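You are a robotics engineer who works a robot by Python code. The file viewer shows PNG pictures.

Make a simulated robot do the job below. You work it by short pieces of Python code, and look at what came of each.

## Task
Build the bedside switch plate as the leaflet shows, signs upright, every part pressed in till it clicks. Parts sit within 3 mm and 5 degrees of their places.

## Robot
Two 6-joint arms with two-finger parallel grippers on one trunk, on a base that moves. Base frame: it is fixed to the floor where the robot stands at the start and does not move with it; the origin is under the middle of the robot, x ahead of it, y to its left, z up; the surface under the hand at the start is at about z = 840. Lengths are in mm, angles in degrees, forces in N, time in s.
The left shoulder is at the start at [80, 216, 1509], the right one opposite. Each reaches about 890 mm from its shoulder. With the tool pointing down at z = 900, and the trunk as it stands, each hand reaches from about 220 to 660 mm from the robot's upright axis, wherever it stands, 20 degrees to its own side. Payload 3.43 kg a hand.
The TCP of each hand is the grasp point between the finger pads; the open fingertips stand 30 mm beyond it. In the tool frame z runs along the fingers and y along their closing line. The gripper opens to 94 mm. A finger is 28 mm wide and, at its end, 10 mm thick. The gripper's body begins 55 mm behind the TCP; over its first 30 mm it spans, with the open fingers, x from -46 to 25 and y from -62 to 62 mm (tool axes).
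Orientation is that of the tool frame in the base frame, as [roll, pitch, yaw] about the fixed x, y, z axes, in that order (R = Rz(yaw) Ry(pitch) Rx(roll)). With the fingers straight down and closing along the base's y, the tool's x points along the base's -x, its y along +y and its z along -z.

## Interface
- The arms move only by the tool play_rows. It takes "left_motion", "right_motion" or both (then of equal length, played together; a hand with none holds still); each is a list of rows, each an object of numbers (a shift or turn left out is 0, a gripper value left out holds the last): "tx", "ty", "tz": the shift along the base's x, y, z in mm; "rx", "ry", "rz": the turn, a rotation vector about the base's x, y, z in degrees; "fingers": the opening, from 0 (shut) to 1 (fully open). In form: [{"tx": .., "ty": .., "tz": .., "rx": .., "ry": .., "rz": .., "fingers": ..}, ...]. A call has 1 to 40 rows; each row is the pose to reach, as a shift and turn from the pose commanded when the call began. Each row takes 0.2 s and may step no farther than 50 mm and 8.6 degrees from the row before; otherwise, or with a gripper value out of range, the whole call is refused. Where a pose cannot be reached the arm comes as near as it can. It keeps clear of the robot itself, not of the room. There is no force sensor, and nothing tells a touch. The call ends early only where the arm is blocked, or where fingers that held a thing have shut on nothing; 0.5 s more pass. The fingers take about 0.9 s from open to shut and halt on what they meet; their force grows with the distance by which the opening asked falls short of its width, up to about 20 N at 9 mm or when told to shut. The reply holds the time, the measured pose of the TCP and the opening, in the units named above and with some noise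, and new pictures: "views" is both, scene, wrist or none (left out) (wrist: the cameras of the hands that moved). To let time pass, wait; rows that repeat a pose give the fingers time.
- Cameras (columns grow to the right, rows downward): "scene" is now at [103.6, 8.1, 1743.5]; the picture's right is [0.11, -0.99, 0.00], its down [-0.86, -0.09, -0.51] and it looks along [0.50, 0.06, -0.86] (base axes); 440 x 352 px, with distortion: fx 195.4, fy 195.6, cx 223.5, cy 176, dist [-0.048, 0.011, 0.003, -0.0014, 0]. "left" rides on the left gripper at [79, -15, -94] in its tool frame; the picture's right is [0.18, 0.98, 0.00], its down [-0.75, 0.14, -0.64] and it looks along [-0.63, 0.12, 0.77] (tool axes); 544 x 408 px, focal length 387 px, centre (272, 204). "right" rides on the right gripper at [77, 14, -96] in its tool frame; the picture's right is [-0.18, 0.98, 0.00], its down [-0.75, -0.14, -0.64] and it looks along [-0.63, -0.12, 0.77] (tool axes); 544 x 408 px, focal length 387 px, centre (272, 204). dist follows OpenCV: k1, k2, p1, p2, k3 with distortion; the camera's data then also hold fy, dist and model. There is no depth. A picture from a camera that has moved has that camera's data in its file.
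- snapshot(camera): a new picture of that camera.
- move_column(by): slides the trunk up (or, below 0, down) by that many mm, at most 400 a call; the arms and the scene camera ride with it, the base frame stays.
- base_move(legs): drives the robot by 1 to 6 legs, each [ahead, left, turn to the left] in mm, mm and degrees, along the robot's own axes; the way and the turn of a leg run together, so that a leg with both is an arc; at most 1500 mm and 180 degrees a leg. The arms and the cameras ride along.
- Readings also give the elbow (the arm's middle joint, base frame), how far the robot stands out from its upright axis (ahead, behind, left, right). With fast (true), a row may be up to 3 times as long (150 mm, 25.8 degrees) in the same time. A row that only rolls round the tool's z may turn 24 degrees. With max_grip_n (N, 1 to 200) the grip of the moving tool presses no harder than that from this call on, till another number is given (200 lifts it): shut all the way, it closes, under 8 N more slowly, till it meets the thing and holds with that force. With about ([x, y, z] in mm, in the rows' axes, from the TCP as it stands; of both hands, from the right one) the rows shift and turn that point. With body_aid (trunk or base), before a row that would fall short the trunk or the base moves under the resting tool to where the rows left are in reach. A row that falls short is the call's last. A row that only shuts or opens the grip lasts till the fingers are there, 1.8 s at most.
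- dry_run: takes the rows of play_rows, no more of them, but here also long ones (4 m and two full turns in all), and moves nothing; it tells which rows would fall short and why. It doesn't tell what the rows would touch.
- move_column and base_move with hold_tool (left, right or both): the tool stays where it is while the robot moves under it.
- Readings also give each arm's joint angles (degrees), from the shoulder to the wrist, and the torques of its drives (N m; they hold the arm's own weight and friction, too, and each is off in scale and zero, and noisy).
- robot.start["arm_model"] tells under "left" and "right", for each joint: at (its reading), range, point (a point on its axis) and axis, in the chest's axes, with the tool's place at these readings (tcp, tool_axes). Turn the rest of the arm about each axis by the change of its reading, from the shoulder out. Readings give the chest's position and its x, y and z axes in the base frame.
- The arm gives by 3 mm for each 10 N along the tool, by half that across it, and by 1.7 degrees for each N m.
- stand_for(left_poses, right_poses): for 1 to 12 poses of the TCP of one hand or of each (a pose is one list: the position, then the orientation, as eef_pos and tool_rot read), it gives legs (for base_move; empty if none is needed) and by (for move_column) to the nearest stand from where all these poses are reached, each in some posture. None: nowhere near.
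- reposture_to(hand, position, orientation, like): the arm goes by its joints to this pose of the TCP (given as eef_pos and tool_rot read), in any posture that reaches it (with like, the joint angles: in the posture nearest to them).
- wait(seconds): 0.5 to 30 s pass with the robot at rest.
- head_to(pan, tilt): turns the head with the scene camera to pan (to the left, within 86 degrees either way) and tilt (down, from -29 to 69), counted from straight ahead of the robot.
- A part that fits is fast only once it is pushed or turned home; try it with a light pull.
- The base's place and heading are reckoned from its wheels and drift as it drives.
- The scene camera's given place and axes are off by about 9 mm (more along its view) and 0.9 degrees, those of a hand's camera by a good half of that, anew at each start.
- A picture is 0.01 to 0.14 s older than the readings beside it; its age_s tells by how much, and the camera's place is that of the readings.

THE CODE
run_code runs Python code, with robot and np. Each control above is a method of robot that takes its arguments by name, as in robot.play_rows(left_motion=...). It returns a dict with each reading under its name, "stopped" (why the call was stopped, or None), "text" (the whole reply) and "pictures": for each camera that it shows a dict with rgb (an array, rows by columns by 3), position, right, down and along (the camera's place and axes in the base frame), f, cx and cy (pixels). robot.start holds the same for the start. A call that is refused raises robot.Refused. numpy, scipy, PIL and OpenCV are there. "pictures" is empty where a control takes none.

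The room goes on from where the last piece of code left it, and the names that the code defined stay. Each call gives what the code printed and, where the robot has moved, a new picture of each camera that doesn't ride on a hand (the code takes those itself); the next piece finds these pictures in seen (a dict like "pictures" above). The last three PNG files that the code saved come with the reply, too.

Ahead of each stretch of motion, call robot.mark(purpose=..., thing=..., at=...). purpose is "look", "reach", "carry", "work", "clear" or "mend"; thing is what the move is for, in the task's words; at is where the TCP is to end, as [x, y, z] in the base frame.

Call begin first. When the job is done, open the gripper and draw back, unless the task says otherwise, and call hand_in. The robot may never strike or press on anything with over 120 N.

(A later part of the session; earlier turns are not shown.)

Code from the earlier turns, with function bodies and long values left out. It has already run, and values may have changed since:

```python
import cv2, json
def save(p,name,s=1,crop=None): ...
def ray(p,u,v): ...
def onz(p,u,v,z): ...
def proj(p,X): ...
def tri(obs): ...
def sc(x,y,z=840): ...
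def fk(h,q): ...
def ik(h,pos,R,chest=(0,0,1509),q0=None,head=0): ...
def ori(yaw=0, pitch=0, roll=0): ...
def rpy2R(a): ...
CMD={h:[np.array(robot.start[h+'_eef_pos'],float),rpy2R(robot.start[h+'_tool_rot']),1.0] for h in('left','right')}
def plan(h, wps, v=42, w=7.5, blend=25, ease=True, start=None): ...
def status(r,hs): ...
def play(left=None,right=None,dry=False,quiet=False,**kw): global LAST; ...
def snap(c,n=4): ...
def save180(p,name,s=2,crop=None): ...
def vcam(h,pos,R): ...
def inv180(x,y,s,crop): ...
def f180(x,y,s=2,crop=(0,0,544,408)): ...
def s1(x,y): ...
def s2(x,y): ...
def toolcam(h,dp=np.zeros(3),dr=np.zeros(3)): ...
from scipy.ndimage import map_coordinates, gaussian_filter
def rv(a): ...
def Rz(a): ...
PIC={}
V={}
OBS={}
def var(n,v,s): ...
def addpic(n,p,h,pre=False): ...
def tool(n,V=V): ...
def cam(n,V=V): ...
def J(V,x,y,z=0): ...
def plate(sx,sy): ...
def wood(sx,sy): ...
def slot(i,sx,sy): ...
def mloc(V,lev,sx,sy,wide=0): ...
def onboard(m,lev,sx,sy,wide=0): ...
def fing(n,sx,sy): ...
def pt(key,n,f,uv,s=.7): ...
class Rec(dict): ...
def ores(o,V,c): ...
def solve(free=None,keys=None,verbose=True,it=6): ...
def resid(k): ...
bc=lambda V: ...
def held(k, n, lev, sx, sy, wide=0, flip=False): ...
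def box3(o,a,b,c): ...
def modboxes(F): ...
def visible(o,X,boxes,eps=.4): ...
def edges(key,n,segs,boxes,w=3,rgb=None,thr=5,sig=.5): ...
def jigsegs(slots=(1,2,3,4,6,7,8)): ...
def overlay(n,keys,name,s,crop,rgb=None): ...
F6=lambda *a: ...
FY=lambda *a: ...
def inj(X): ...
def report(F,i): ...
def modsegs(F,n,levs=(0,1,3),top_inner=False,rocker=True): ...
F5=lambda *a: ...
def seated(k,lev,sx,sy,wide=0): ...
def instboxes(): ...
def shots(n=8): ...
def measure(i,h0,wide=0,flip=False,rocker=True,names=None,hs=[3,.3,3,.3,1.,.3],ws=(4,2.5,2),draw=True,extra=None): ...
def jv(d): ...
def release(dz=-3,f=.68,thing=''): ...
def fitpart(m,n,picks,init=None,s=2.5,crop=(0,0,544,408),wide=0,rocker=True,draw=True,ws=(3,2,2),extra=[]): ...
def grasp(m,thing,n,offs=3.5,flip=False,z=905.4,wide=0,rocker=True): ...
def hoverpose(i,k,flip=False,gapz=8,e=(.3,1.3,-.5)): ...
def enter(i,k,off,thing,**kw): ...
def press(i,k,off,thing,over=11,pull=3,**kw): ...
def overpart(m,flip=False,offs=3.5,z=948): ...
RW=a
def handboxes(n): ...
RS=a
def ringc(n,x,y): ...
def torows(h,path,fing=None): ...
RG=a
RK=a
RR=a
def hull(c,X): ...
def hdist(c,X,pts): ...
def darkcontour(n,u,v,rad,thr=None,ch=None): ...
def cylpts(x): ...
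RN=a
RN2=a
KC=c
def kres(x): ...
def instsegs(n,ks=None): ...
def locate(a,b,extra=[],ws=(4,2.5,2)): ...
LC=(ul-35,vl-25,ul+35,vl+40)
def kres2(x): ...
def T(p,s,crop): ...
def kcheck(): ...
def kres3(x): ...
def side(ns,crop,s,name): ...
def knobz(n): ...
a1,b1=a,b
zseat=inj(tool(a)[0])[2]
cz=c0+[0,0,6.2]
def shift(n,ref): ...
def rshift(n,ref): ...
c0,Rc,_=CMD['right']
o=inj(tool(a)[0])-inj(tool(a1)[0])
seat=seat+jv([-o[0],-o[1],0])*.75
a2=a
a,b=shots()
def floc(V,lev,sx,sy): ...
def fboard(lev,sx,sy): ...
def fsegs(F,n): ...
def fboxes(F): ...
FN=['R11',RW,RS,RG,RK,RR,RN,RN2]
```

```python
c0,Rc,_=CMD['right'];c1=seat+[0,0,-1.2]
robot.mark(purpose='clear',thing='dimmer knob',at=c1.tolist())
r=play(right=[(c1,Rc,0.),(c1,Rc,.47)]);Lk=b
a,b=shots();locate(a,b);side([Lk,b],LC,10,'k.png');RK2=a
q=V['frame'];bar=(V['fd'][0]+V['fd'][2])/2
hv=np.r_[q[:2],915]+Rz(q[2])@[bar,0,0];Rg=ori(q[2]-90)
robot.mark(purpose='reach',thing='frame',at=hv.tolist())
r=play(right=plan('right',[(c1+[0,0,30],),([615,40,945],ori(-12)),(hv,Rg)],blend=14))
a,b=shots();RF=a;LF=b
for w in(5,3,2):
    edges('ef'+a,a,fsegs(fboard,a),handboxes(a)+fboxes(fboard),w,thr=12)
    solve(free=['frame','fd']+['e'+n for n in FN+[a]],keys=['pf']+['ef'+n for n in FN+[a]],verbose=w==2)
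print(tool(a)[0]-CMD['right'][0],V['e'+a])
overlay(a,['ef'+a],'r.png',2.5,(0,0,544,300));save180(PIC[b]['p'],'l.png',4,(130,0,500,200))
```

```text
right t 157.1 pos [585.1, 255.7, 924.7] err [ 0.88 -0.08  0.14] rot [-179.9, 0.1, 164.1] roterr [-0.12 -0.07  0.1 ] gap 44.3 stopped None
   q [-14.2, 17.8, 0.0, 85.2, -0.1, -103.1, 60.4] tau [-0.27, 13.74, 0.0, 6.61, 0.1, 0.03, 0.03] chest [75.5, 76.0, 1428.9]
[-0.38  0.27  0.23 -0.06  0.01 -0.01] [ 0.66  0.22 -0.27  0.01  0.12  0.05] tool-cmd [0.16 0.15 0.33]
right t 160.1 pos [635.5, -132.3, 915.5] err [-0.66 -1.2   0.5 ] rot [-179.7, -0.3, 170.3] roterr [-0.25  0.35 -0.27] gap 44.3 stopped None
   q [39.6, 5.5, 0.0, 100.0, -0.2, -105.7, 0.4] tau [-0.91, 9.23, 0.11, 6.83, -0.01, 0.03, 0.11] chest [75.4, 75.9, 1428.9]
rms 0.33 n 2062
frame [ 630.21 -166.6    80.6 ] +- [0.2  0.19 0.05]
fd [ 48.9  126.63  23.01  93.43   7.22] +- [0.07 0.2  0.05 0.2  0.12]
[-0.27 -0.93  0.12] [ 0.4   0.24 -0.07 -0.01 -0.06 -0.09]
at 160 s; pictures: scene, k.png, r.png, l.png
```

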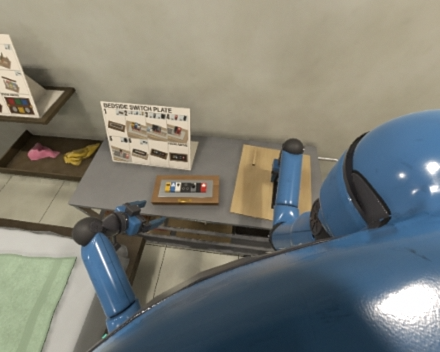

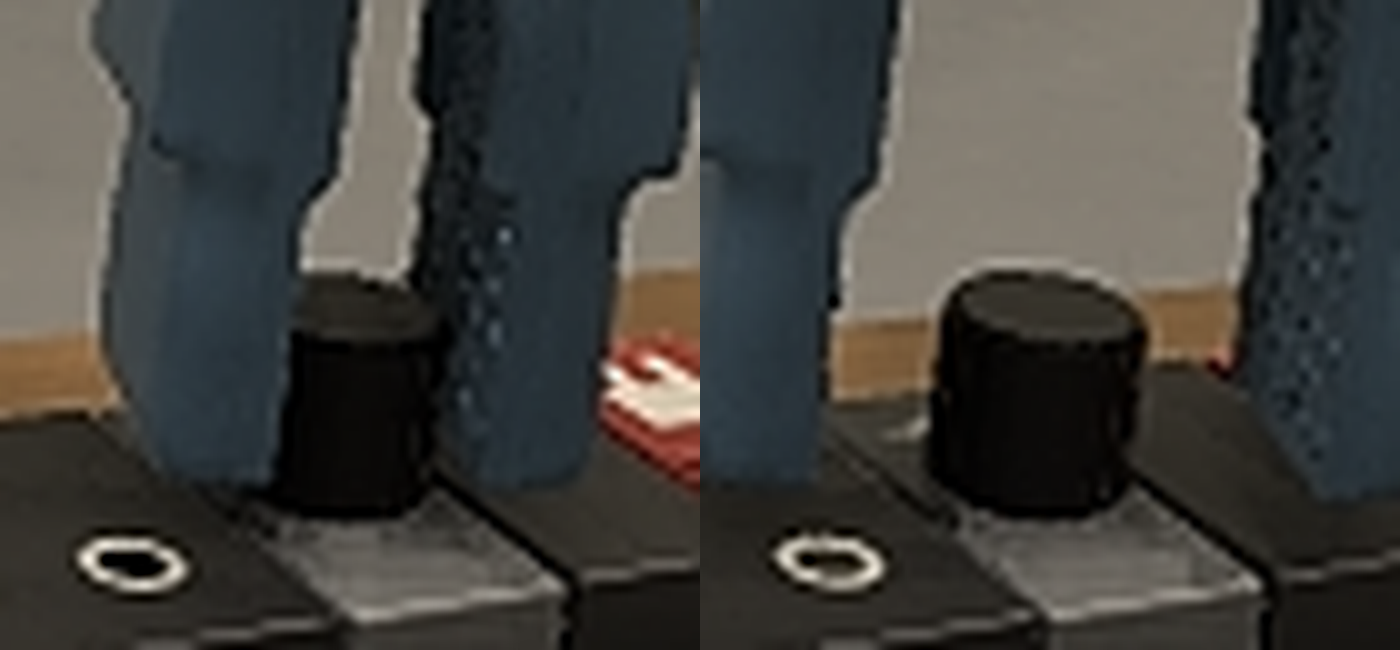

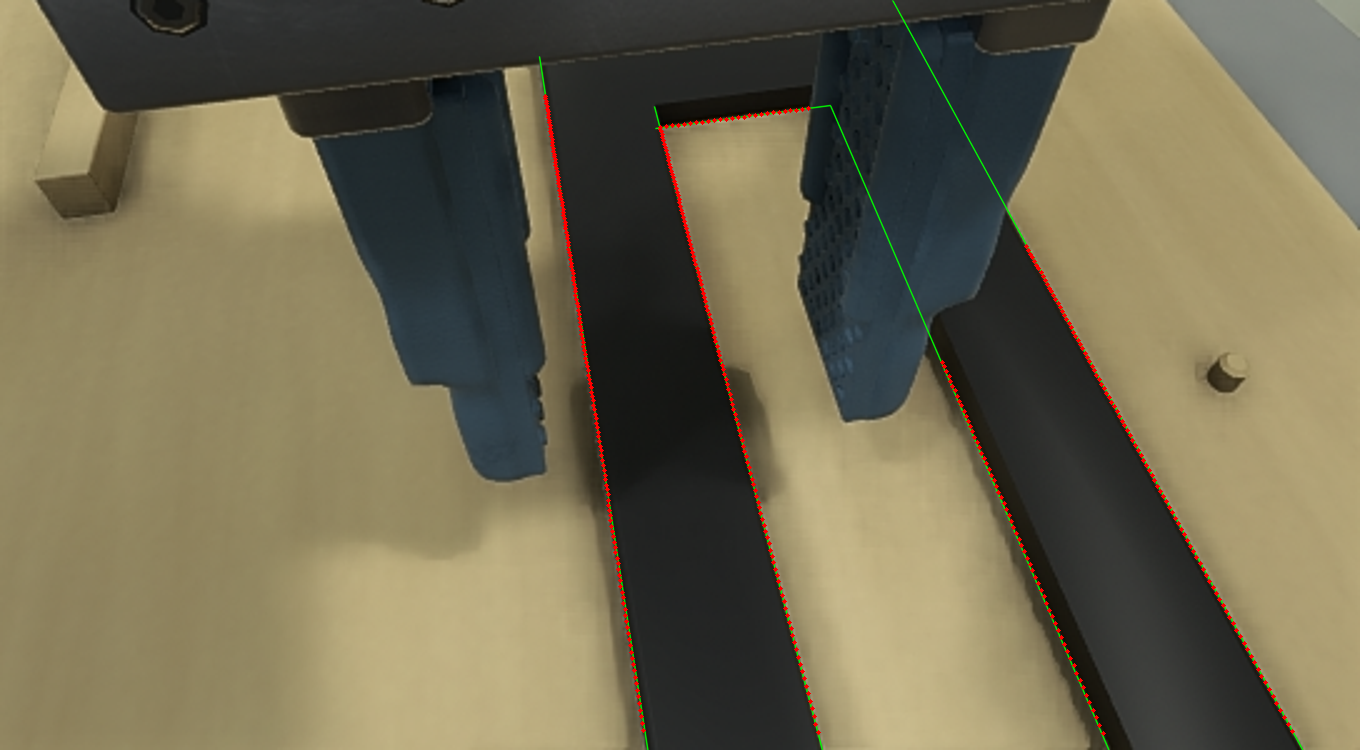

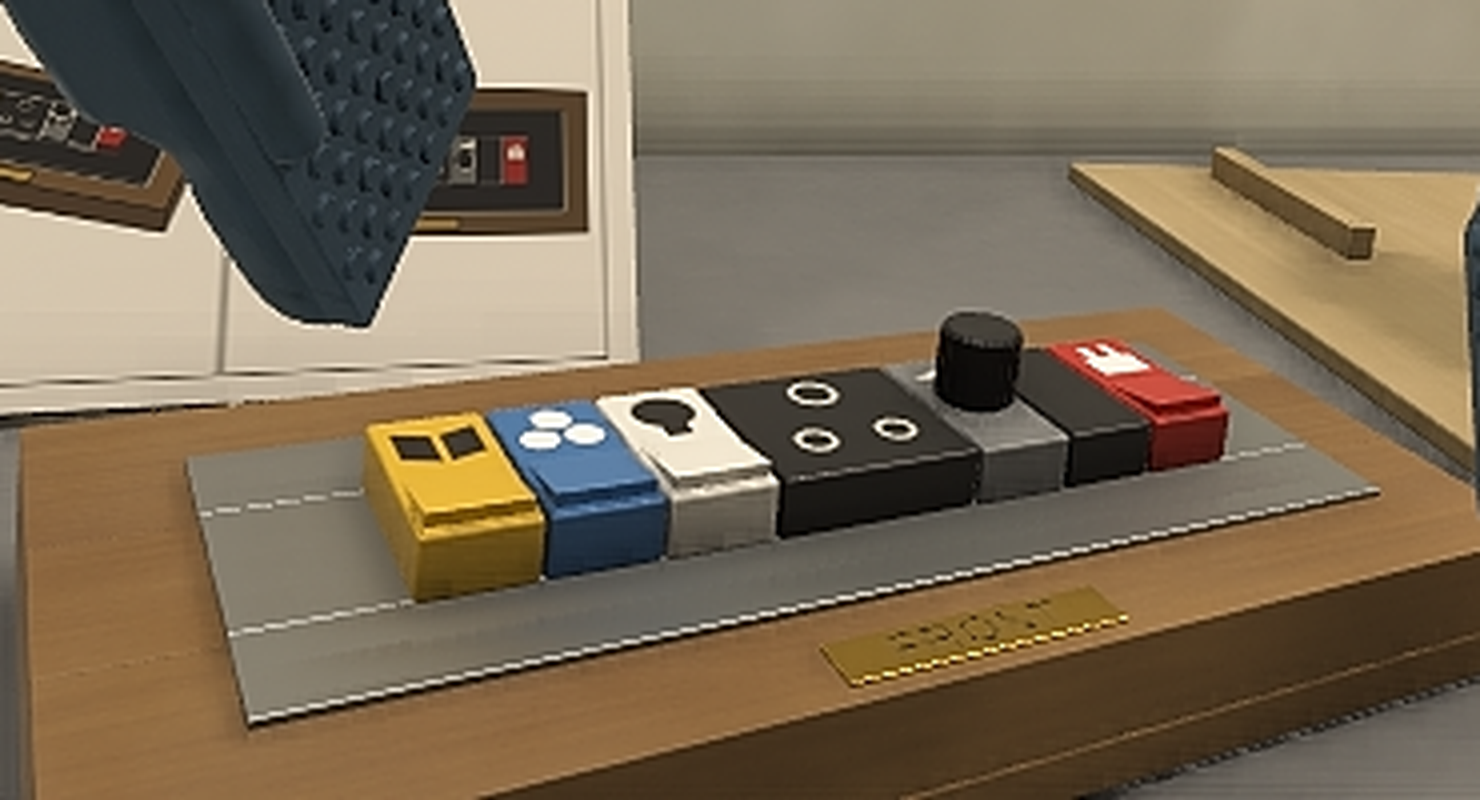

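```python
q=V['frame'];e=tool(a)[0]-CMD['right'][0]
g=np.r_[q[:2],882.7]+Rz(q[2])@[bar,0,0]-e*[.6,.6,0];Rg=ori(q[2]-90+.2)
robot.mark(purpose='reach',thing='frame',at=g.tolist())
r=play(right=plan('right',[(g+[0,0,14],Rg),(g,Rg)],v=14,blend=5)+[(g,Rg,0.)])
a,b=shots()
BF=np.array([[0,1,0],[1,0,0],[0,0,-1.]])
def fheld(k,n,lev,sx,sy):
    def f(V):
        t,R=tool(n,V);q=V[k];return t+R@(q[:3]+rv(q[3:])@BF@(floc(V,lev,sx,sy)-[bar,0,0]))
    return f
k='h'+a;var(k,[0,0,33.5,0,0,0],[3,.3,1,.3,.3,.5]);F=lambda *x:fheld(k,a,*x)
for w in(5,3,2):
    edges('eh'+a,a,fsegs(F,a),handboxes(a)+fboxes(F),w,thr=12);solve(free=[k],keys=['eh'+a],verbose=w==2)
overlay(a,['eh'+a],'r.png',2.5,(0,0,544,300));RF2=a;kF=k;print(tool(a)[0]-CMD['right'][0])
```

```text
right t 162.6 pos [636.3, -130.2, 882.4] err [ 0.06  0.41 -0.3 ] rot [-179.8, 0.2, 170.9] roterr [-0.23 -0.17  0.1 ] gap 25.7 stopped None
   q [39.4, 4.7, 0.0, 95.0, -0.2, -99.6, 0.1] tau [-0.5, 9.45, -0.15, 6.46, 0.16, 0.09, 0.05] chest [74.1, 76.7, 1428.0]
rms 0.18 n 355
hR75 [-0.02 -0.09 32.85 -0.4   0.24  0.05] +- [3.   0.08 0.31 0.19 0.21 0.11]
[-0.54  0.63 -0.08]
at 163 s; pictures: scene, r.png
```

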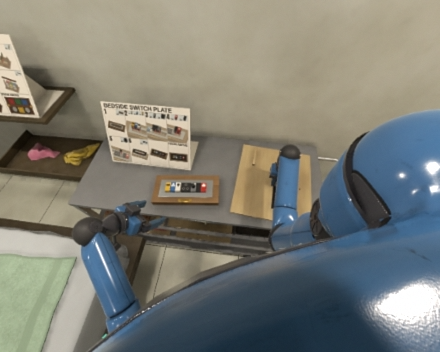

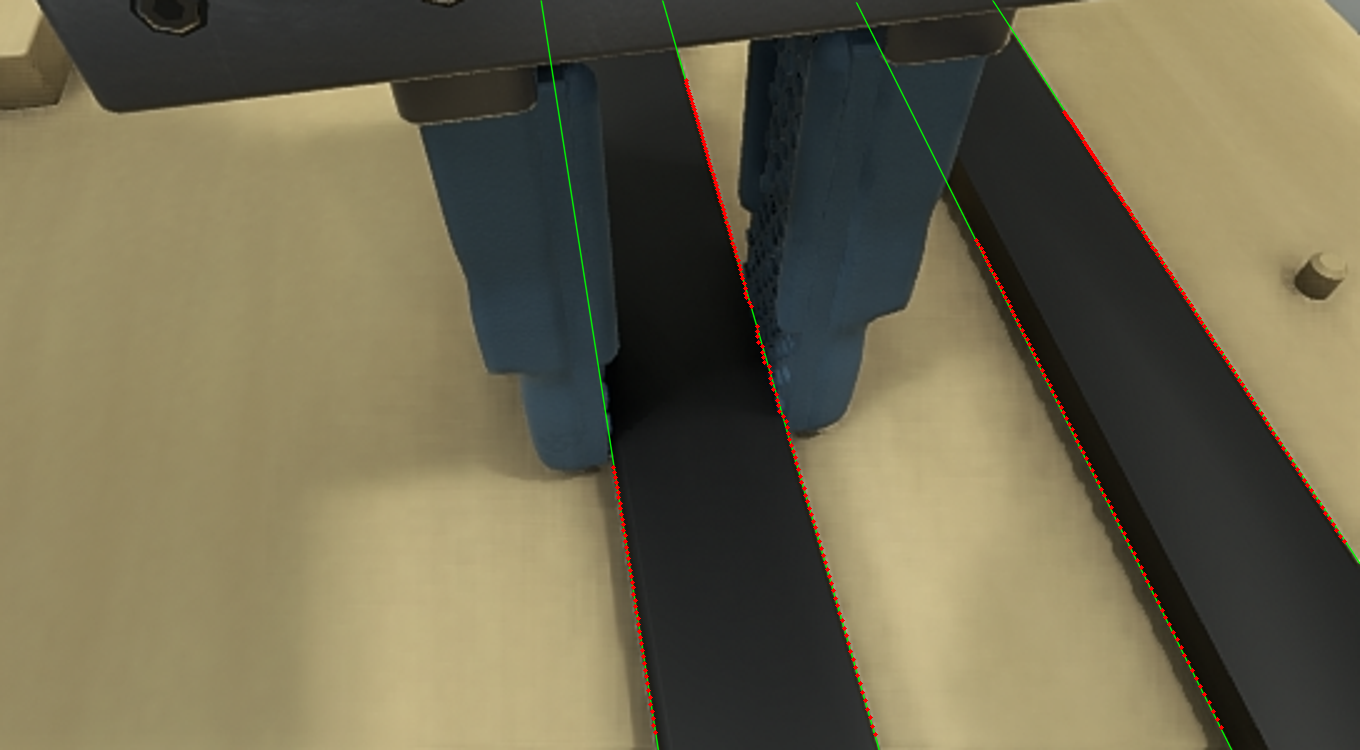

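```python
t,R=tool(a);V[kF][0]=(R.T@(fboard(1,0,0)(V)-t))[0];print(V[kF])
Ri=ori(V['jig'][3]-90+.1);hv=J(V,bar,0,21)-Ri@V[kF][:3];print(hv)
robot.mark(purpose='carry',thing='frame',at=hv.tolist())
c0,Rc,_=CMD['right']
r=play(right=[(c0+[0,0,z],Rc,0.) for z in(3,9,17)])
a,b=shots(4);k='h'+a;var(k,V[kF],[.3,.3,1,3,3,.5]);F=lambda *x:fheld(k,a,*x)
for w in(8,4,2):
    edges('eh'+a,a,fsegs(F,a),handboxes(a)+fboxes(F),w,thr=12);solve(free=[k],keys=['eh'+a],verbose=w==2)
overlay(a,['eh'+a],'r.png',2.5,(0,0,544,300))
assert np.abs(V[k]-V[kF]).max()<1 and abs(r['right_finger_gap']-25.7)<1
c0,Rc,_=CMD['right']
r=play(right=plan('right',[(c0+[0,0,56],),(hv+[0,0,28],Ri),(hv,Ri)],v=36,w=7,blend=16))
a,b=shots()
save180(PIC[a]['p'],'r.png',2.5,(0,0,544,300));save180(PIC[b]['p'],'l.png',4,(130,0,500,200))
```

```text
[-0.29 -0.09 32.85 -0.4   0.24  0.05]
[619.2  292.07 930.02]
right t 163.6 pos [635.5, -131.0, 899.2] err [-0.74 -0.39 -0.5 ] rot [-179.9, 0.2, 170.9] roterr [-0.13 -0.18  0.1 ] gap 25.7 stopped None
   q [39.5, 5.0, 0.0, 97.9, -0.1, -102.7, 0.0] tau [-0.46, 10.15, 0.05, 6.44, 0.06, -0.04, 0.06] chest [74.3, 76.7, 1428.0]
rms 0.14 n 288
hR76 [-0.29 -0.06 32.62 -0.67  0.55  0.1 ] +- [0.3  0.1  0.42 0.25 0.29 0.14]
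right t 168.0 pos [619.2, 291.5, 930.7] err [ 0.   -0.57  0.68] rot [-180.0, 0.1, 92.4] roterr [-0.1 -0.   0. ] gap 25.7 stopped None
   q [-14.3, 26.5, 0.0, 73.0, -0.1, -99.5, 132.2] tau [-0.67, 16.52, 0.15, 6.73, 0.1, -0.05, 0.06] chest [74.4, 77.0, 1428.0]
at 168 s; pictures: scene, r.png, l.png
```

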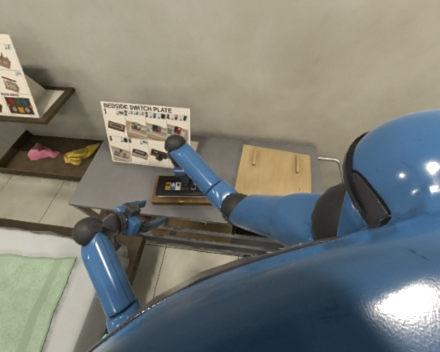

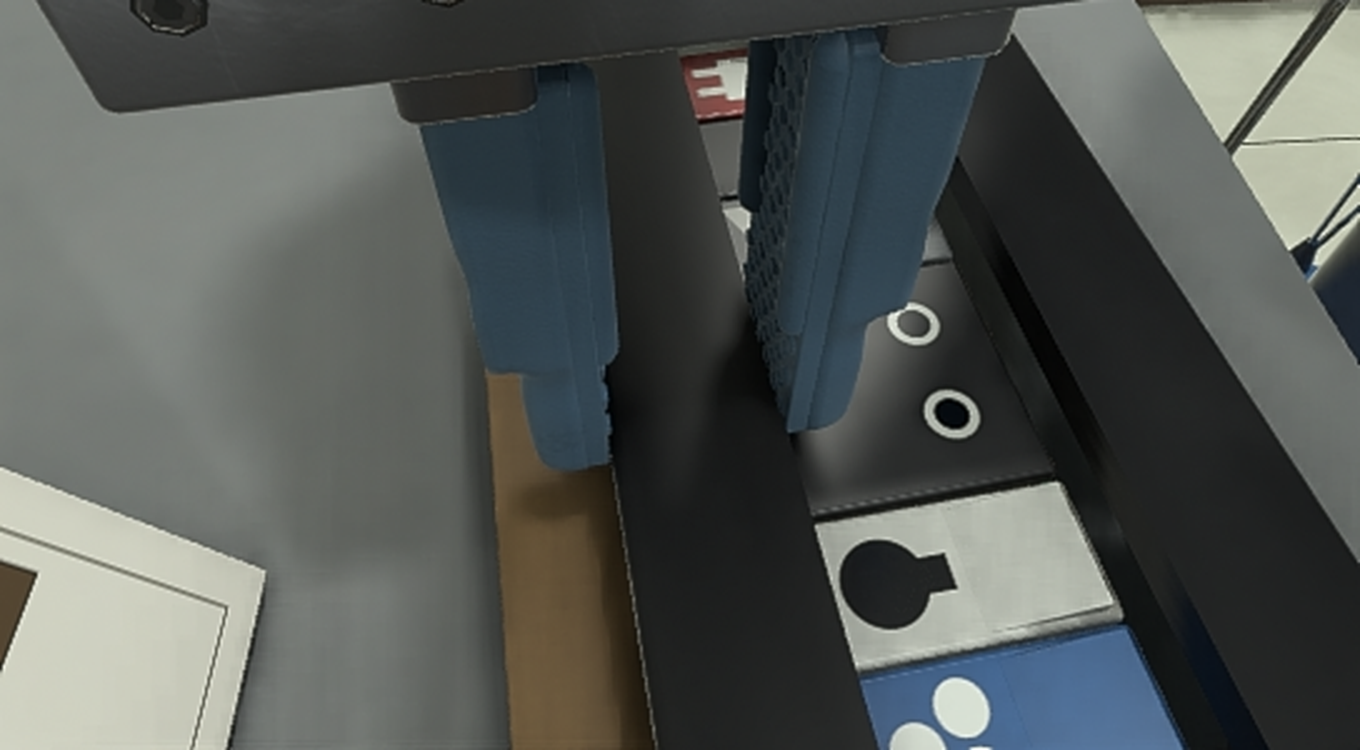

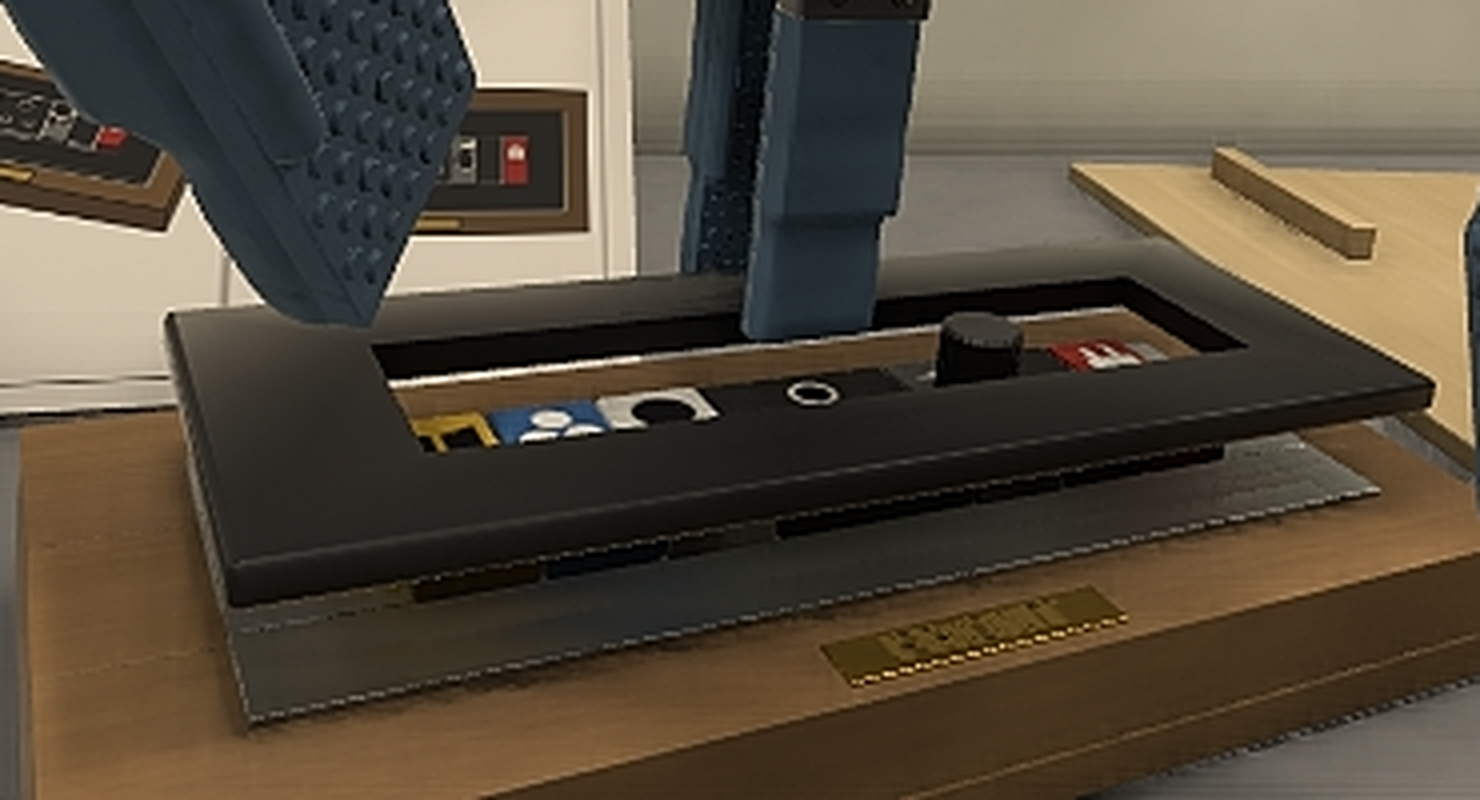

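```python
def ortho(n,x0,x1,y0,y1,z,res=.2):
    xs=np.arange(x1,x0,-res);ys=np.arange(y1,y0,-res);X,Y=np.meshgrid(xs,ys,indexing='ij');j=V['jig']
    W=np.stack([X,Y,0*X+z],-1).reshape(-1,3)@Rz(j[3]).T+j[:3];uv=proj(cam(n),W).astype(np.float32).reshape(*X.shape,2)
    return cv2.remap(PIC[n]['p']['rgb'],uv[...,0],uv[...,1],cv2.INTER_CUBIC),xs,ys
LM={'r1':([11.5,0],3.6,5.),'r2':([-8.4,9.5],3,4.3),'r3':([-8.4,-9.5],3,4.3),'lamp':([11.5,34.8],0,6.4),'d1':([15,58],0,4.),'d2':([7,53.6],0,4.),'d3':([7,62.5],0,4.)}
def findlm(n,m,rng=3):
    (x,y),r0,r1=LM[m];x,y=V['lm'+m][:2];S=r1+1.+rng
    im,xs,ys=ortho(n,x-S,x+S,y-S,y+S,V['face'][0],.1);g=im.mean(2).astype(np.float32)
    hh=int((r1+1.)/.1);rr=np.hypot(*np.mgrid[-hh:hh+1,-hh:hh+1])*.1;Tm=gaussian_filter(((rr>=r0)&(rr<=r1)).astype(np.float32),2)*(-1 if m=='lamp' else 1)
    sc_=cv2.matchTemplate(g,Tm,cv2.TM_CCOEFF_NORMED,mask=(rr<r1+1).astype(np.float32));i,j=np.unravel_index(np.nanargmax(sc_),sc_.shape)
    return xs[i+hh],ys[j+hh],sc_[i,j]
var('face',[13],[.5])
for m in LM: var('lm'+m,LM[m][0],[3,3])
def addlm(n,ms,show=True):
    OBS['lm'+n]=[]
    for m in ms:
        x,y,s=findlm(n,m)
        if show: print(n,m,round(x,2),round(y,2),round(float(s),2),end=' | ')
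        if s>.7: pt('lm'+n,n,(lambda V,m=m:J(V,*V['lm'+m],V['face'][0])),proj(cam(n),J(V,x,y,V['face'][0]))[0],.3)
    print()
refs={'R19':['d1','d2','d3'],'R25':['lamp'],'R28':['r1','r2','r3','lamp'],'R49':list(LM),'R54':['r2','r3','lamp','d1','d2','d3'],'R58':['r2','r3','r1']}
for n,ms in refs.items(): addlm(n,ms)
solve(free=['lm'+m for m in LM]+['face']+['e'+n for n in refs],keys=['lm'+n for n in refs]+['ej'+n for n in refs])
def fmeasure(a,b,h0,ms,hs=[1,.2,.5,.5,.5,.2],ws=(4,2.5,2)):
    k='h'+a;var(k,h0,hs);F=lambda *x:fheld(k,a,*x);addlm(a,ms)
    for w in ws:
        bx=handboxes(a)+fboxes(F)+instboxes()
        for n,bb in((a,bx),(b,bx+handboxes(b))):
            edges('ej'+n,n,jigsegs(()),bb,w if n==a else 2.5);edges('eh'+n,n,fsegs(F,n),bb,w if n==a else min(w,2.5),thr=10)
        solve(free=[k,'e'+a,'e'+b],keys=['ej'+a,'ej'+b,'eh'+a,'eh'+b,'lm'+a],verbose=0)
    print('held',V[k],'tool-cmd',tool(a)[0]-PIC[a]['p']['cmd'][0],'e',V['e'+a],V['e'+b])
    print('centre',inj(F(1,0,0)(V)),'left end',inj(F(3,0,1)(V)),'right end',inj(F(3,0,-1)(V)),'far',inj(F(3,1,0)(V)),'near',inj(F(3,-1,0)(V)),'tip',inj(fing(a,0,-1)(V)))
    overlay(a,['ej'+a,'eh'+a],'r.png',2.5,(0,0,544,300));overlay(b,['ej'+b,'eh'+b],'l.png',4,(130,0,500,170))
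    return k,F
k,F=fmeasure(a,b,V[kF],['r2','lamp','d2'])
```

```text
R19 d1 14.2 57.7 0.98 | R19 d2 6.4 53.2 0.98 | R19 d3 6.4 62.2 0.97 | 
R25 lamp 11.6 34.7 0.81 | 
R28 r1 11.5 -0.6 0.46 | R28 r2 -9.0 8.9 0.44 | R28 r3 -9.0 -9.9 0.75 | R28 lamp 11.6 34.5 0.81 | 
R49 r1 11.8 0.2 0.5 | R49 r2 -8.7 9.5 0.86 | R49 r3 -8.7 -9.5 0.85 | R49 lamp 11.9 35.2 0.8 | R49 d1 14.6 58.3 0.98 | R49 d2 6.7 53.8 0.98 | R49 d3 6.8 62.8 0.98 | 
R54 r2 -8.7 9.8 0.85 | R54 r3 -8.6 -9.2 0.86 | R54 lamp 11.9 35.5 0.8 | R54 d1 14.5 58.6 0.99 | R54 d2 6.7 54.1 0.99 | R54 d3 6.7 63.1 0.99 | 
R58 r2 -8.7 9.6 0.86 | R58 r3 -8.6 -9.4 0.86 | R58 r1 11.8 0.2 0.51 | 
rms 0.15 n 2827
lmr2 [-8.94  9.49] +- [0.09 0.11]
lmr3 [-8.89 -9.4 ] +- [0.07 0.11]
lmlamp [11.59 34.99] +- [0.07 0.1 ]
lmd1 [14.23 58.02] +- [0.09 0.11]
lmd2 [ 6.42 53.54] +- [0.09 0.11]
lmd3 [ 6.46 62.5 ] +- [0.09 0.11]
face [13.65] +- [0.14]
R77 r2 -8.44 8.89 0.88 | R77 lamp 11.99 34.39 0.83 | R77 d2 6.82 52.84 0.97 | 
held [-1.02 -0.24 33.51  0.04  0.33  0.11] tool-cmd [ 0.15 -0.51  1.06] e [-0.18  0.71  0.31  0.02  0.23 -0.07] [ 0.34 -0.23  0.3   0.11  0.19  0.02]
centre [-0.12 -1.25 21.55] left end [-0.   92.18 21.96] right end [ -0.24 -94.68  21.14] far [22.89 -1.28 21.46] near [-23.14  -1.22  21.63] tip [22.4  -0.28 24.8 ]
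at 168 s; pictures: r.png, l.png
```

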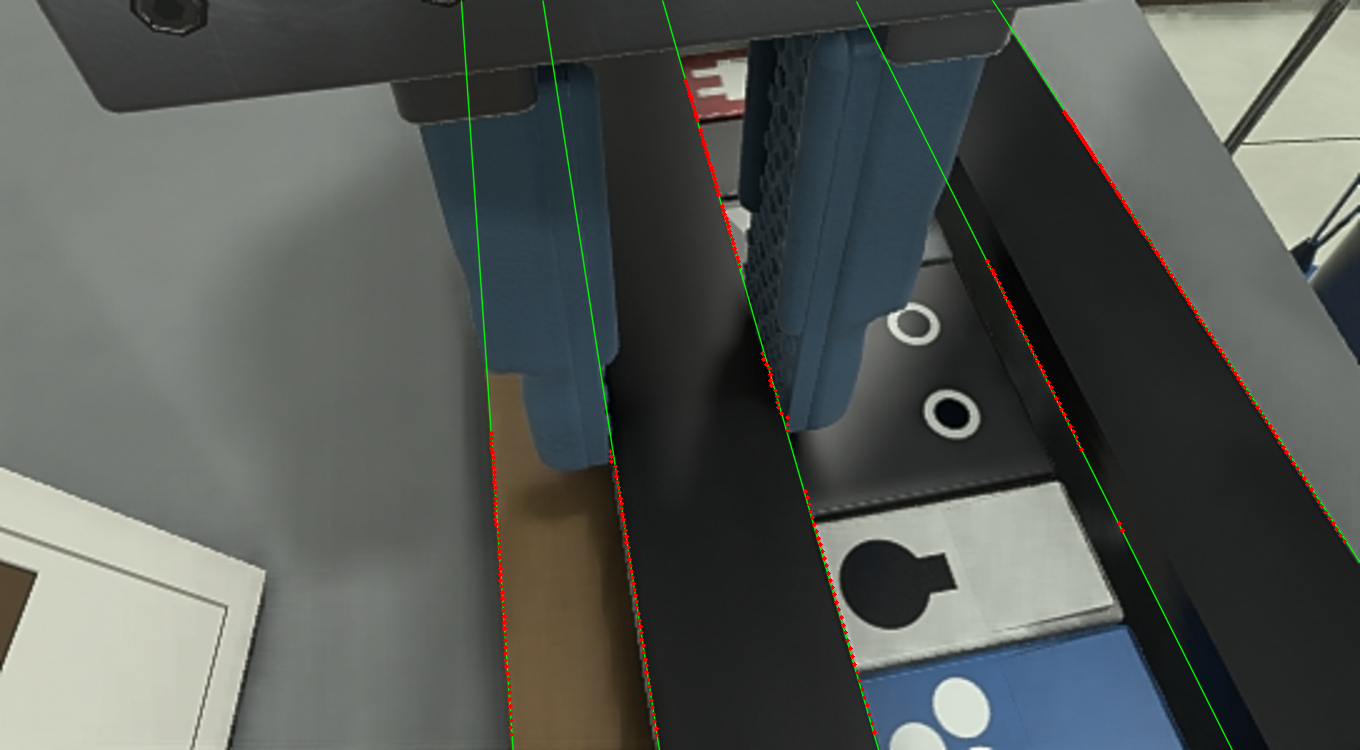

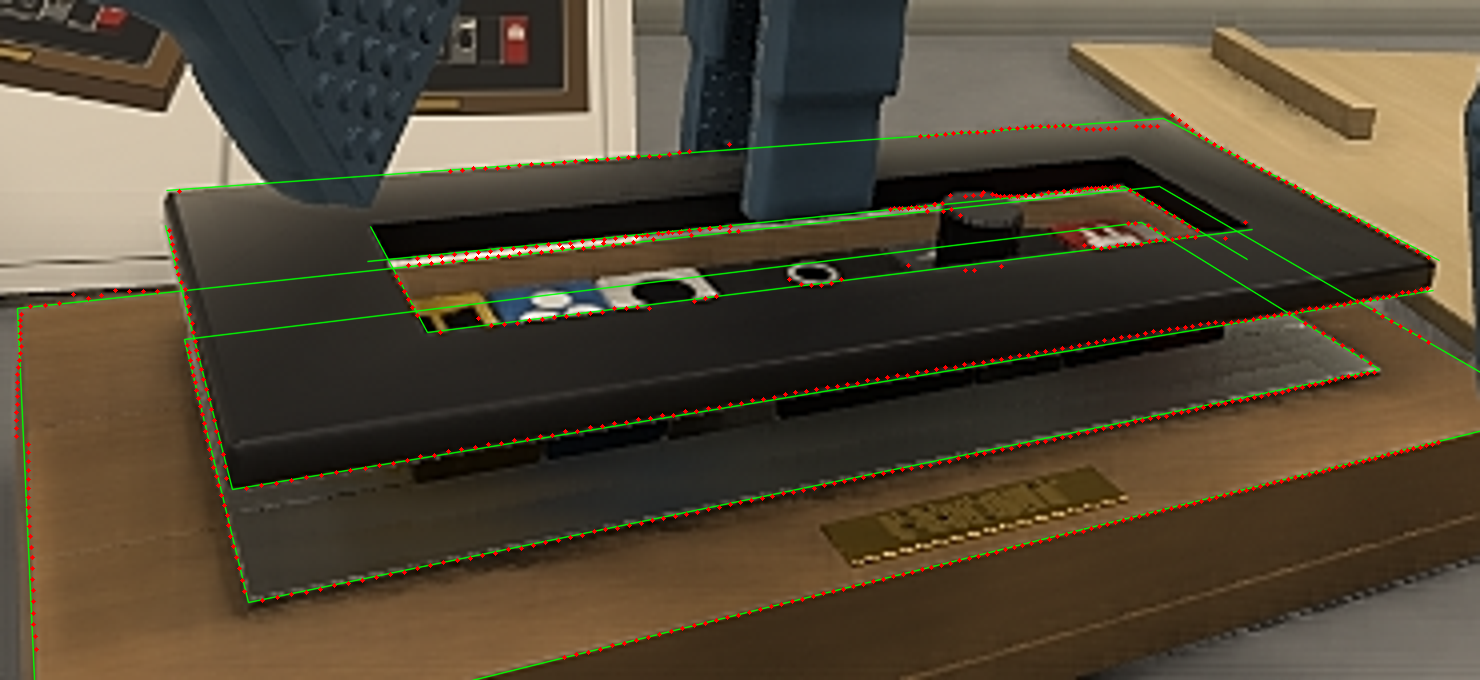

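```python
def fitleft(n):
    for w in(2.5,2):
        edges('ej'+n,n,jigsegs(()),handboxes(n)+instboxes()+[box3(J(V,-11,-46,0),J(V,11,-46,0),J(V,-11,-24,0),J(V,-11,-46,32))],w);solve(free=['e'+n],keys=['ej'+n],verbose=0)
fitleft(LF)
def shift2(n,ref,box):
    y0,y1,x0,x1=box
    A=gaussian_filter(PIC[ref]['p']['rgb'][y0:y1,x0:x1].mean(2),1).astype(np.float32);B=gaussian_filter(PIC[n]['p']['rgb'][y0:y1,x0:x1].mean(2),1).astype(np.float32)
    W=np.eye(2,3,dtype=np.float32);_,W=cv2.findTransformECC(A,B,W,cv2.MOTION_TRANSLATION,(3,200,1e-7),None,1);return W[:,2]
def holdleft(n):
    s=shift2(n,LF,(135,185,470,540));print('left picture shift',s,shift2(n,LF,(135,180,345,385)))
    PIC[n]['t']=PIC[LF]['t'];PIC[n]['R']=PIC[LF]['R'];var('e'+n,V['e'+LF],[.05]*3+[.01]*3)
holdleft(b)
def fmeasure(a,b,h0,ms,hs=[1,.2,.5,.5,.5,.2],ws=(2.5,2,2)):
    k='h'+a;var(k,h0,hs);F=lambda *x:fheld(k,a,*x);addlm(a,ms)
    kb=[box3(J(V,-11,-46,0),J(V,11,-46,0),J(V,-11,-24,0),J(V,-11,-46,33))]
    for w in ws:
        bx=handboxes(a)+fboxes(F)+instboxes()+kb
        edges('ej'+a,a,jigsegs(())[4:],bx,w);edges('eh'+a,a,fsegs(F,a),bx,w,thr=10)
        sl=fsegs(F,b)+[(F(2,1,1),F(2,1,-1),F(3,1,0)),(F(2,1,-1),F(2,-1,-1),F(3,0,-1))]
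        edges('eh'+b,b,sl,bx+handboxes(b),min(w,2),thr=10)
        solve(free=[k,'e'+a,'e'+b],keys=['ej'+a,'eh'+a,'eh'+b,'lm'+a],verbose=0)
    print('held',V[k],'tool-cmd',tool(a)[0]-PIC[a]['p']['cmd'][0],'e',V['e'+a])
    print('centre',inj(F(1,0,0)(V)),'left end',inj(F(3,0,1)(V)),'right end',inj(F(3,0,-1)(V)),'far',inj(F(3,1,0)(V)),'near',inj(F(3,-1,0)(V)),'tip',inj(fing(a,0,-1)(V)))
    overlay(b,['eh'+b],'l.png',10,(370,35,470,135));overlay(b,['eh'+b],'l2.png',10,(130,75,260,150))
    return k,F
k,F=fmeasure(a,b,V[kF],['r2','lamp','d2'])
```

```text
left picture shift [-0.12  0.07] [-0.07  0.07]
R77 r2 -9.04 9.39 0.86 | R77 lamp 11.59 34.99 0.81 | R77 d2 6.42 53.54 0.98 | 
held [-0.75 -0.22 33.36 -0.05  0.26  0.09] tool-cmd [ 0.18 -0.49  1.05] e [-0.15  0.72  0.3   0.01  0.24 -0.05]
centre [-0.08 -0.99 21.63] left end [-0.02 92.44 21.91] right end [ -0.13 -94.42  21.35] far [22.94 -1.   21.58] near [-23.09  -0.97  21.68] tip [22.42 -0.27 24.8 ]
at 168 s; pictures: l.png, l2.png
```

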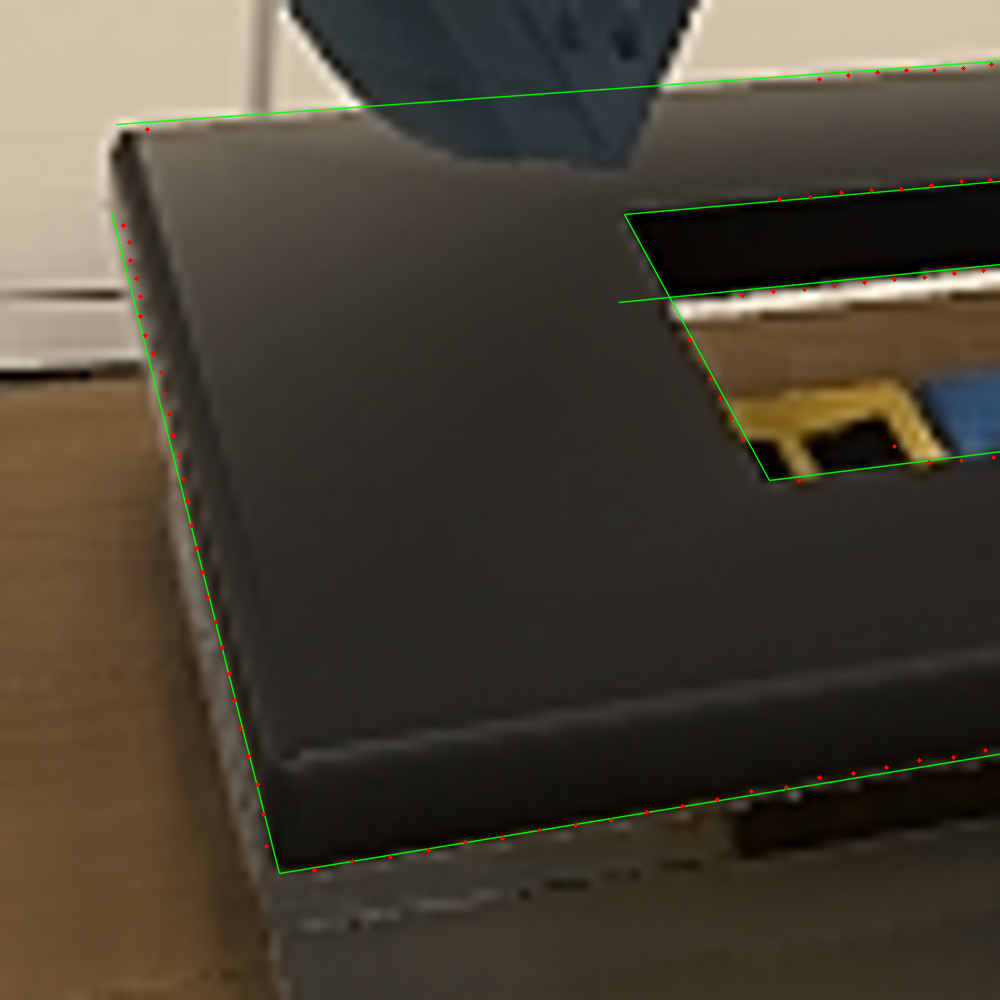

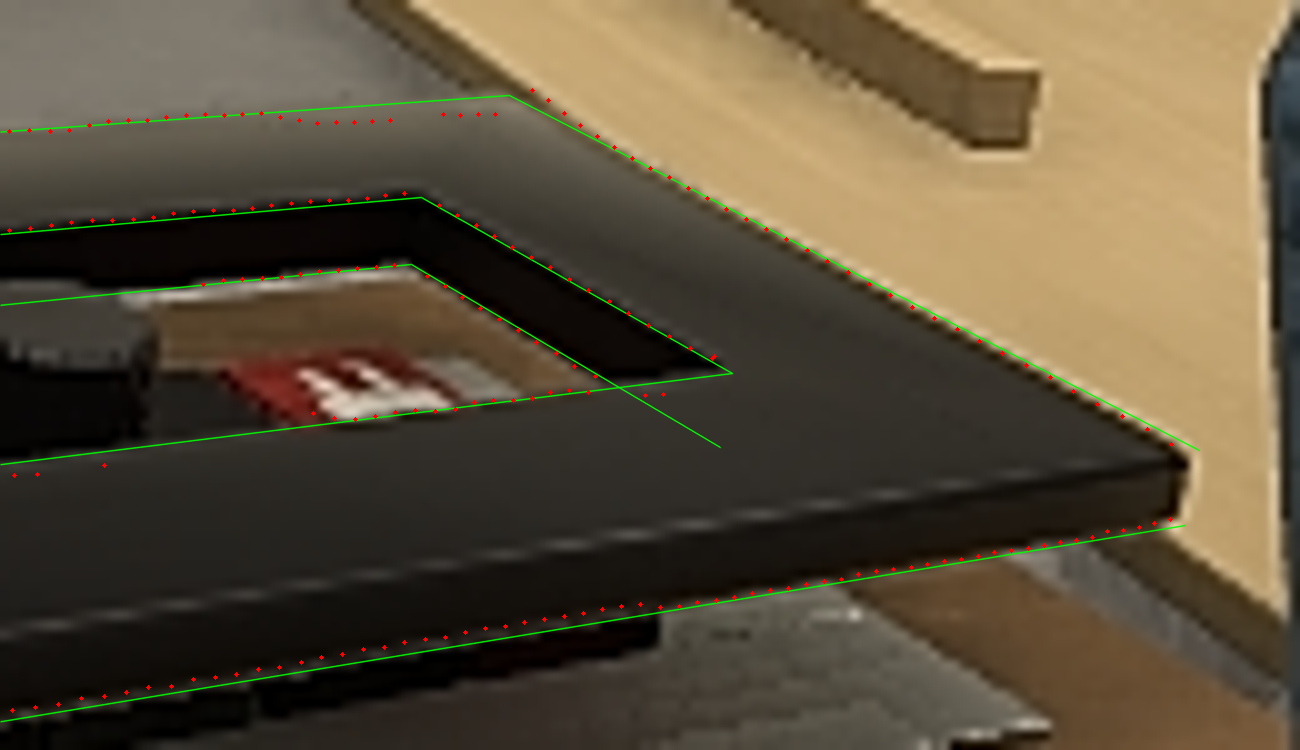

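```python
c0,Rc,_=CMD['right'];d=jv([.08,.85,0])
robot.mark(purpose='carry',thing='frame',at=(c0+d+[0,0,-11]).tolist())
r=play(right=[(c0+d+[0,0,-z],Rc,0.) for z in(2,4.5,7,9,11)])
aH=a;a,b=shots();holdleft(b)
k,F=fmeasure(a,b,V[k],['r2','lamp'])
save180(PIC[a]['p'],'r.png',2.5,(0,0,544,300));save180(PIC[b]['p'],'l.png',4,(130,0,500,170))
```

```text
right t 169.2 pos [619.7, 293.5, 921.8] err [0.45 0.58 2.78] rot [-180.0, 0.2, 92.5] roterr [-0.2  -0.01  0.1 ] gap 25.7 stopped None
   q [-14.4, 26.6, 0.0, 71.1, -0.1, -97.9, 132.3] tau [-0.2, 14.06, 0.0, 5.18, 0.37, 0.42, 0.03] chest [73.7, 76.6, 1428.1]
left picture shift [-0.02 -0.24] [ 0.05 -0.23]
R78 r2 -8.04 9.79 0.86 | R78 lamp 12.59 35.29 0.82 | 
held [-0.66 -0.22 33.56  0.12  0.31  0.12] tool-cmd [-0.33 -0.06  3.81] e [-0.81 -0.33 -0.17  0.    0.16  0.04]
centre [-0.43  0.24 13.24] left end [-0.56 93.67 13.37] right end [ -0.3  -93.19  13.11] far [22.58  0.28 13.15] near [-23.44   0.21  13.32] tip [22.06  0.92 16.53]
at 169 s; pictures: scene, l2.png, r.png, l.png
```

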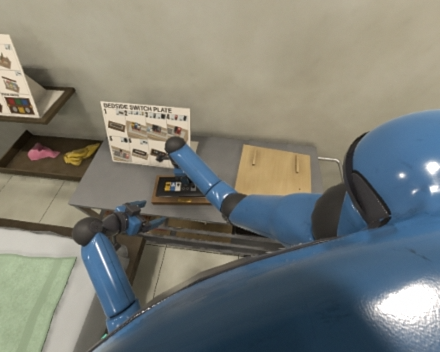

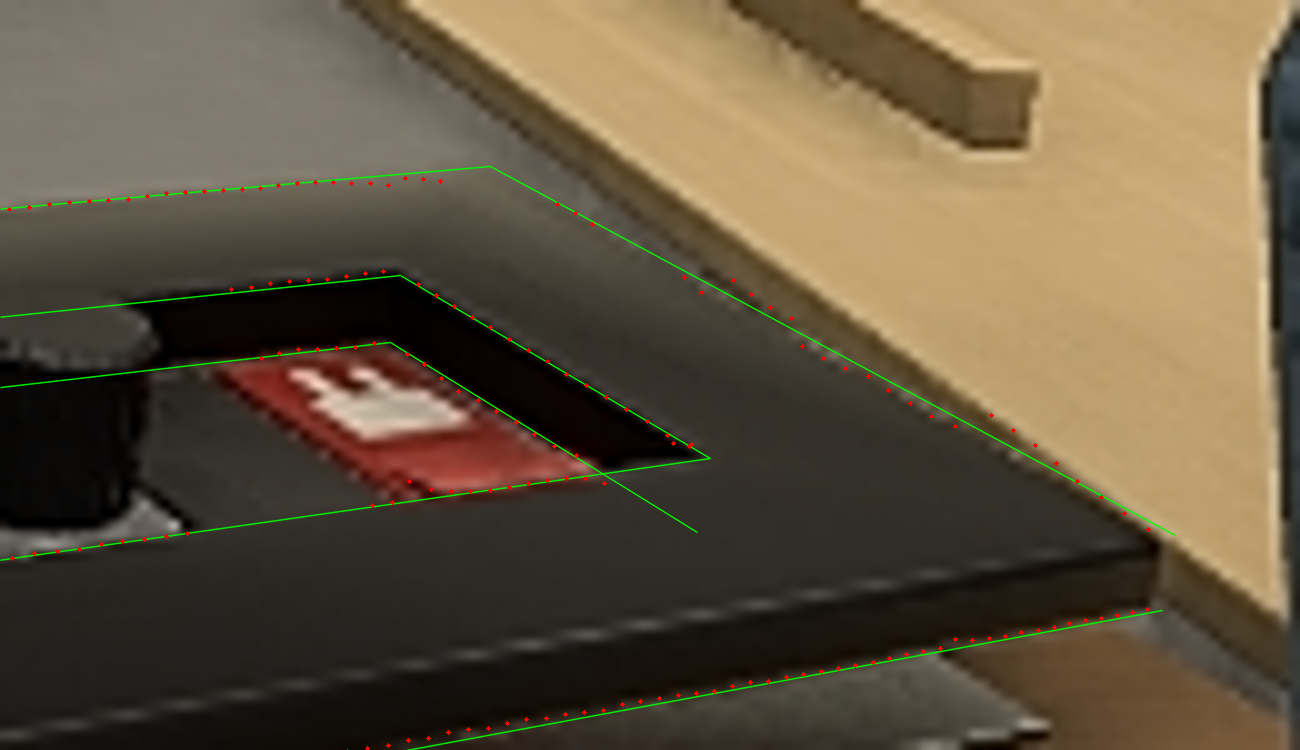

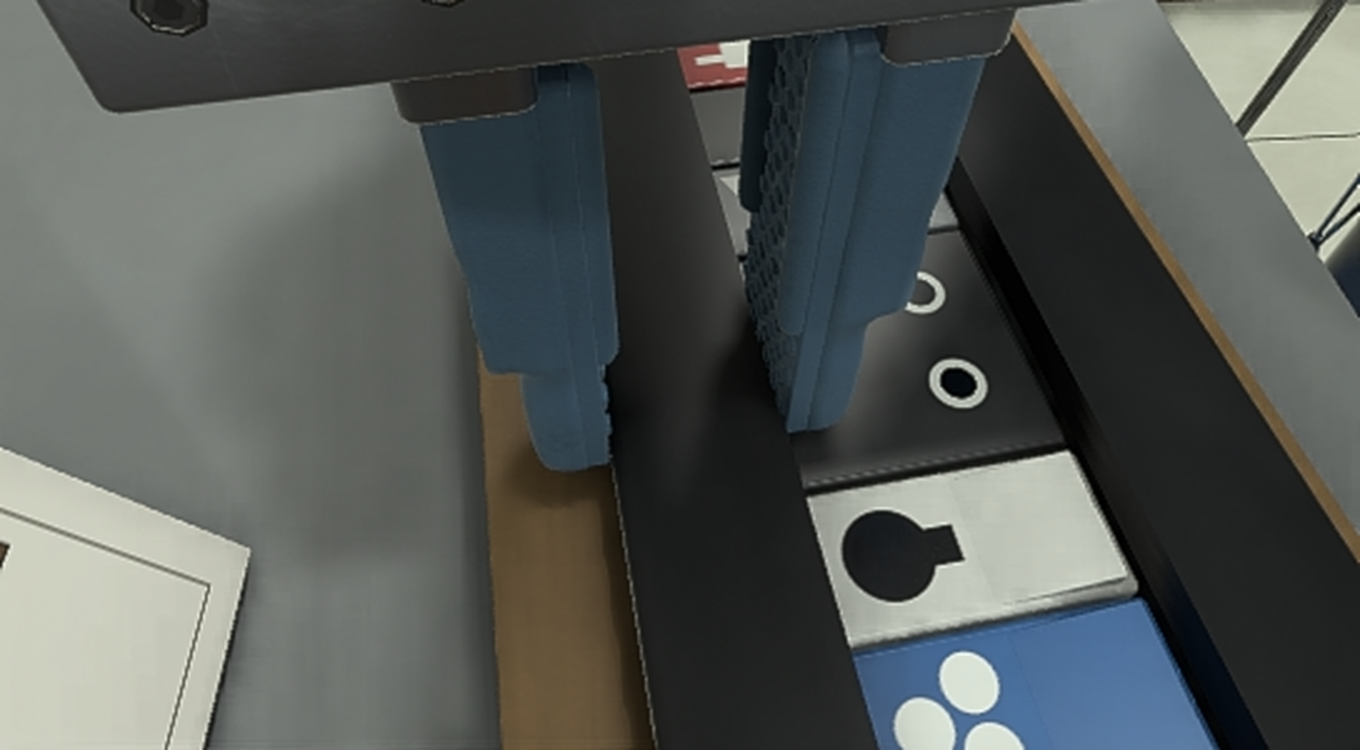

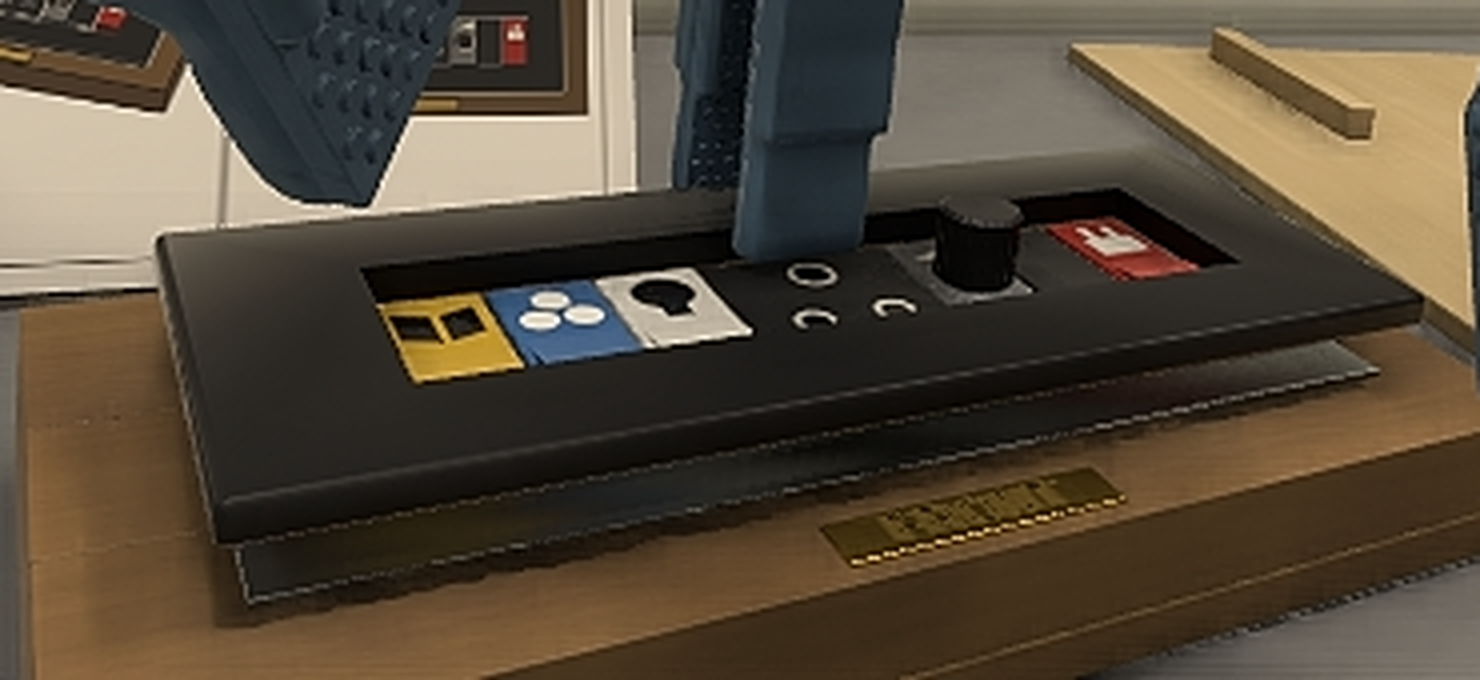

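```python
c0,Rc,_=CMD['right'];d=jv([.6,-.2,0]);R2_=Rz(-.06)@Rc
robot.mark(purpose='carry',thing='frame',at=(c0+d).tolist())
r=play(right=[(c0+d*s+[0,0,z],R2_,0.) for s,z in((.4,2.2),(1,2.6),(1,1.2),(1,-.2))])
a,b=shots();holdleft(b)
k,F=fmeasure(a,b,V[k],['r2','lamp'])
save180(PIC[a]['p'],'r.png',2.5,(0,0,544,300));save180(PIC[b]['p'],'l.png',4,(130,0,500,170))
```

```text
right t 170.3 pos [619.8, 292.7, 918.4] err [-0.05 -0.05 -0.42] rot [-180.0, 0.1, 92.4] roterr [-0.1  -0.    0.06] gap 25.7 stopped None
   q [-14.3, 26.6, 0.0, 70.7, -0.1, -97.4, 132.3] tau [-0.09, 15.4, 0.16, 6.9, 0.05, 0.1, 0.03] chest [74.5, 76.9, 1427.9]
left picture shift [-0.1   0.03] [-0.11  0.05]
R79 r2 -7.74 9.09 0.87 | R79 lamp 12.69 34.49 0.84 | 
held [-0.76 -0.22 33.24 -0.06  0.28  0.13] tool-cmd [-0.59  0.02  0.69] e [-0.77  0.72  0.53  0.    0.19  0.03]
centre [-0.15  0.17 10.19] left end [-0.16 93.59 10.49] right end [ -0.14 -93.26   9.89] far [22.86  0.17 10.14] near [-23.17   0.16  10.25] tip [22.34  0.9  13.24]
at 170 s; pictures: scene, l2.png, r.png, l.png
```

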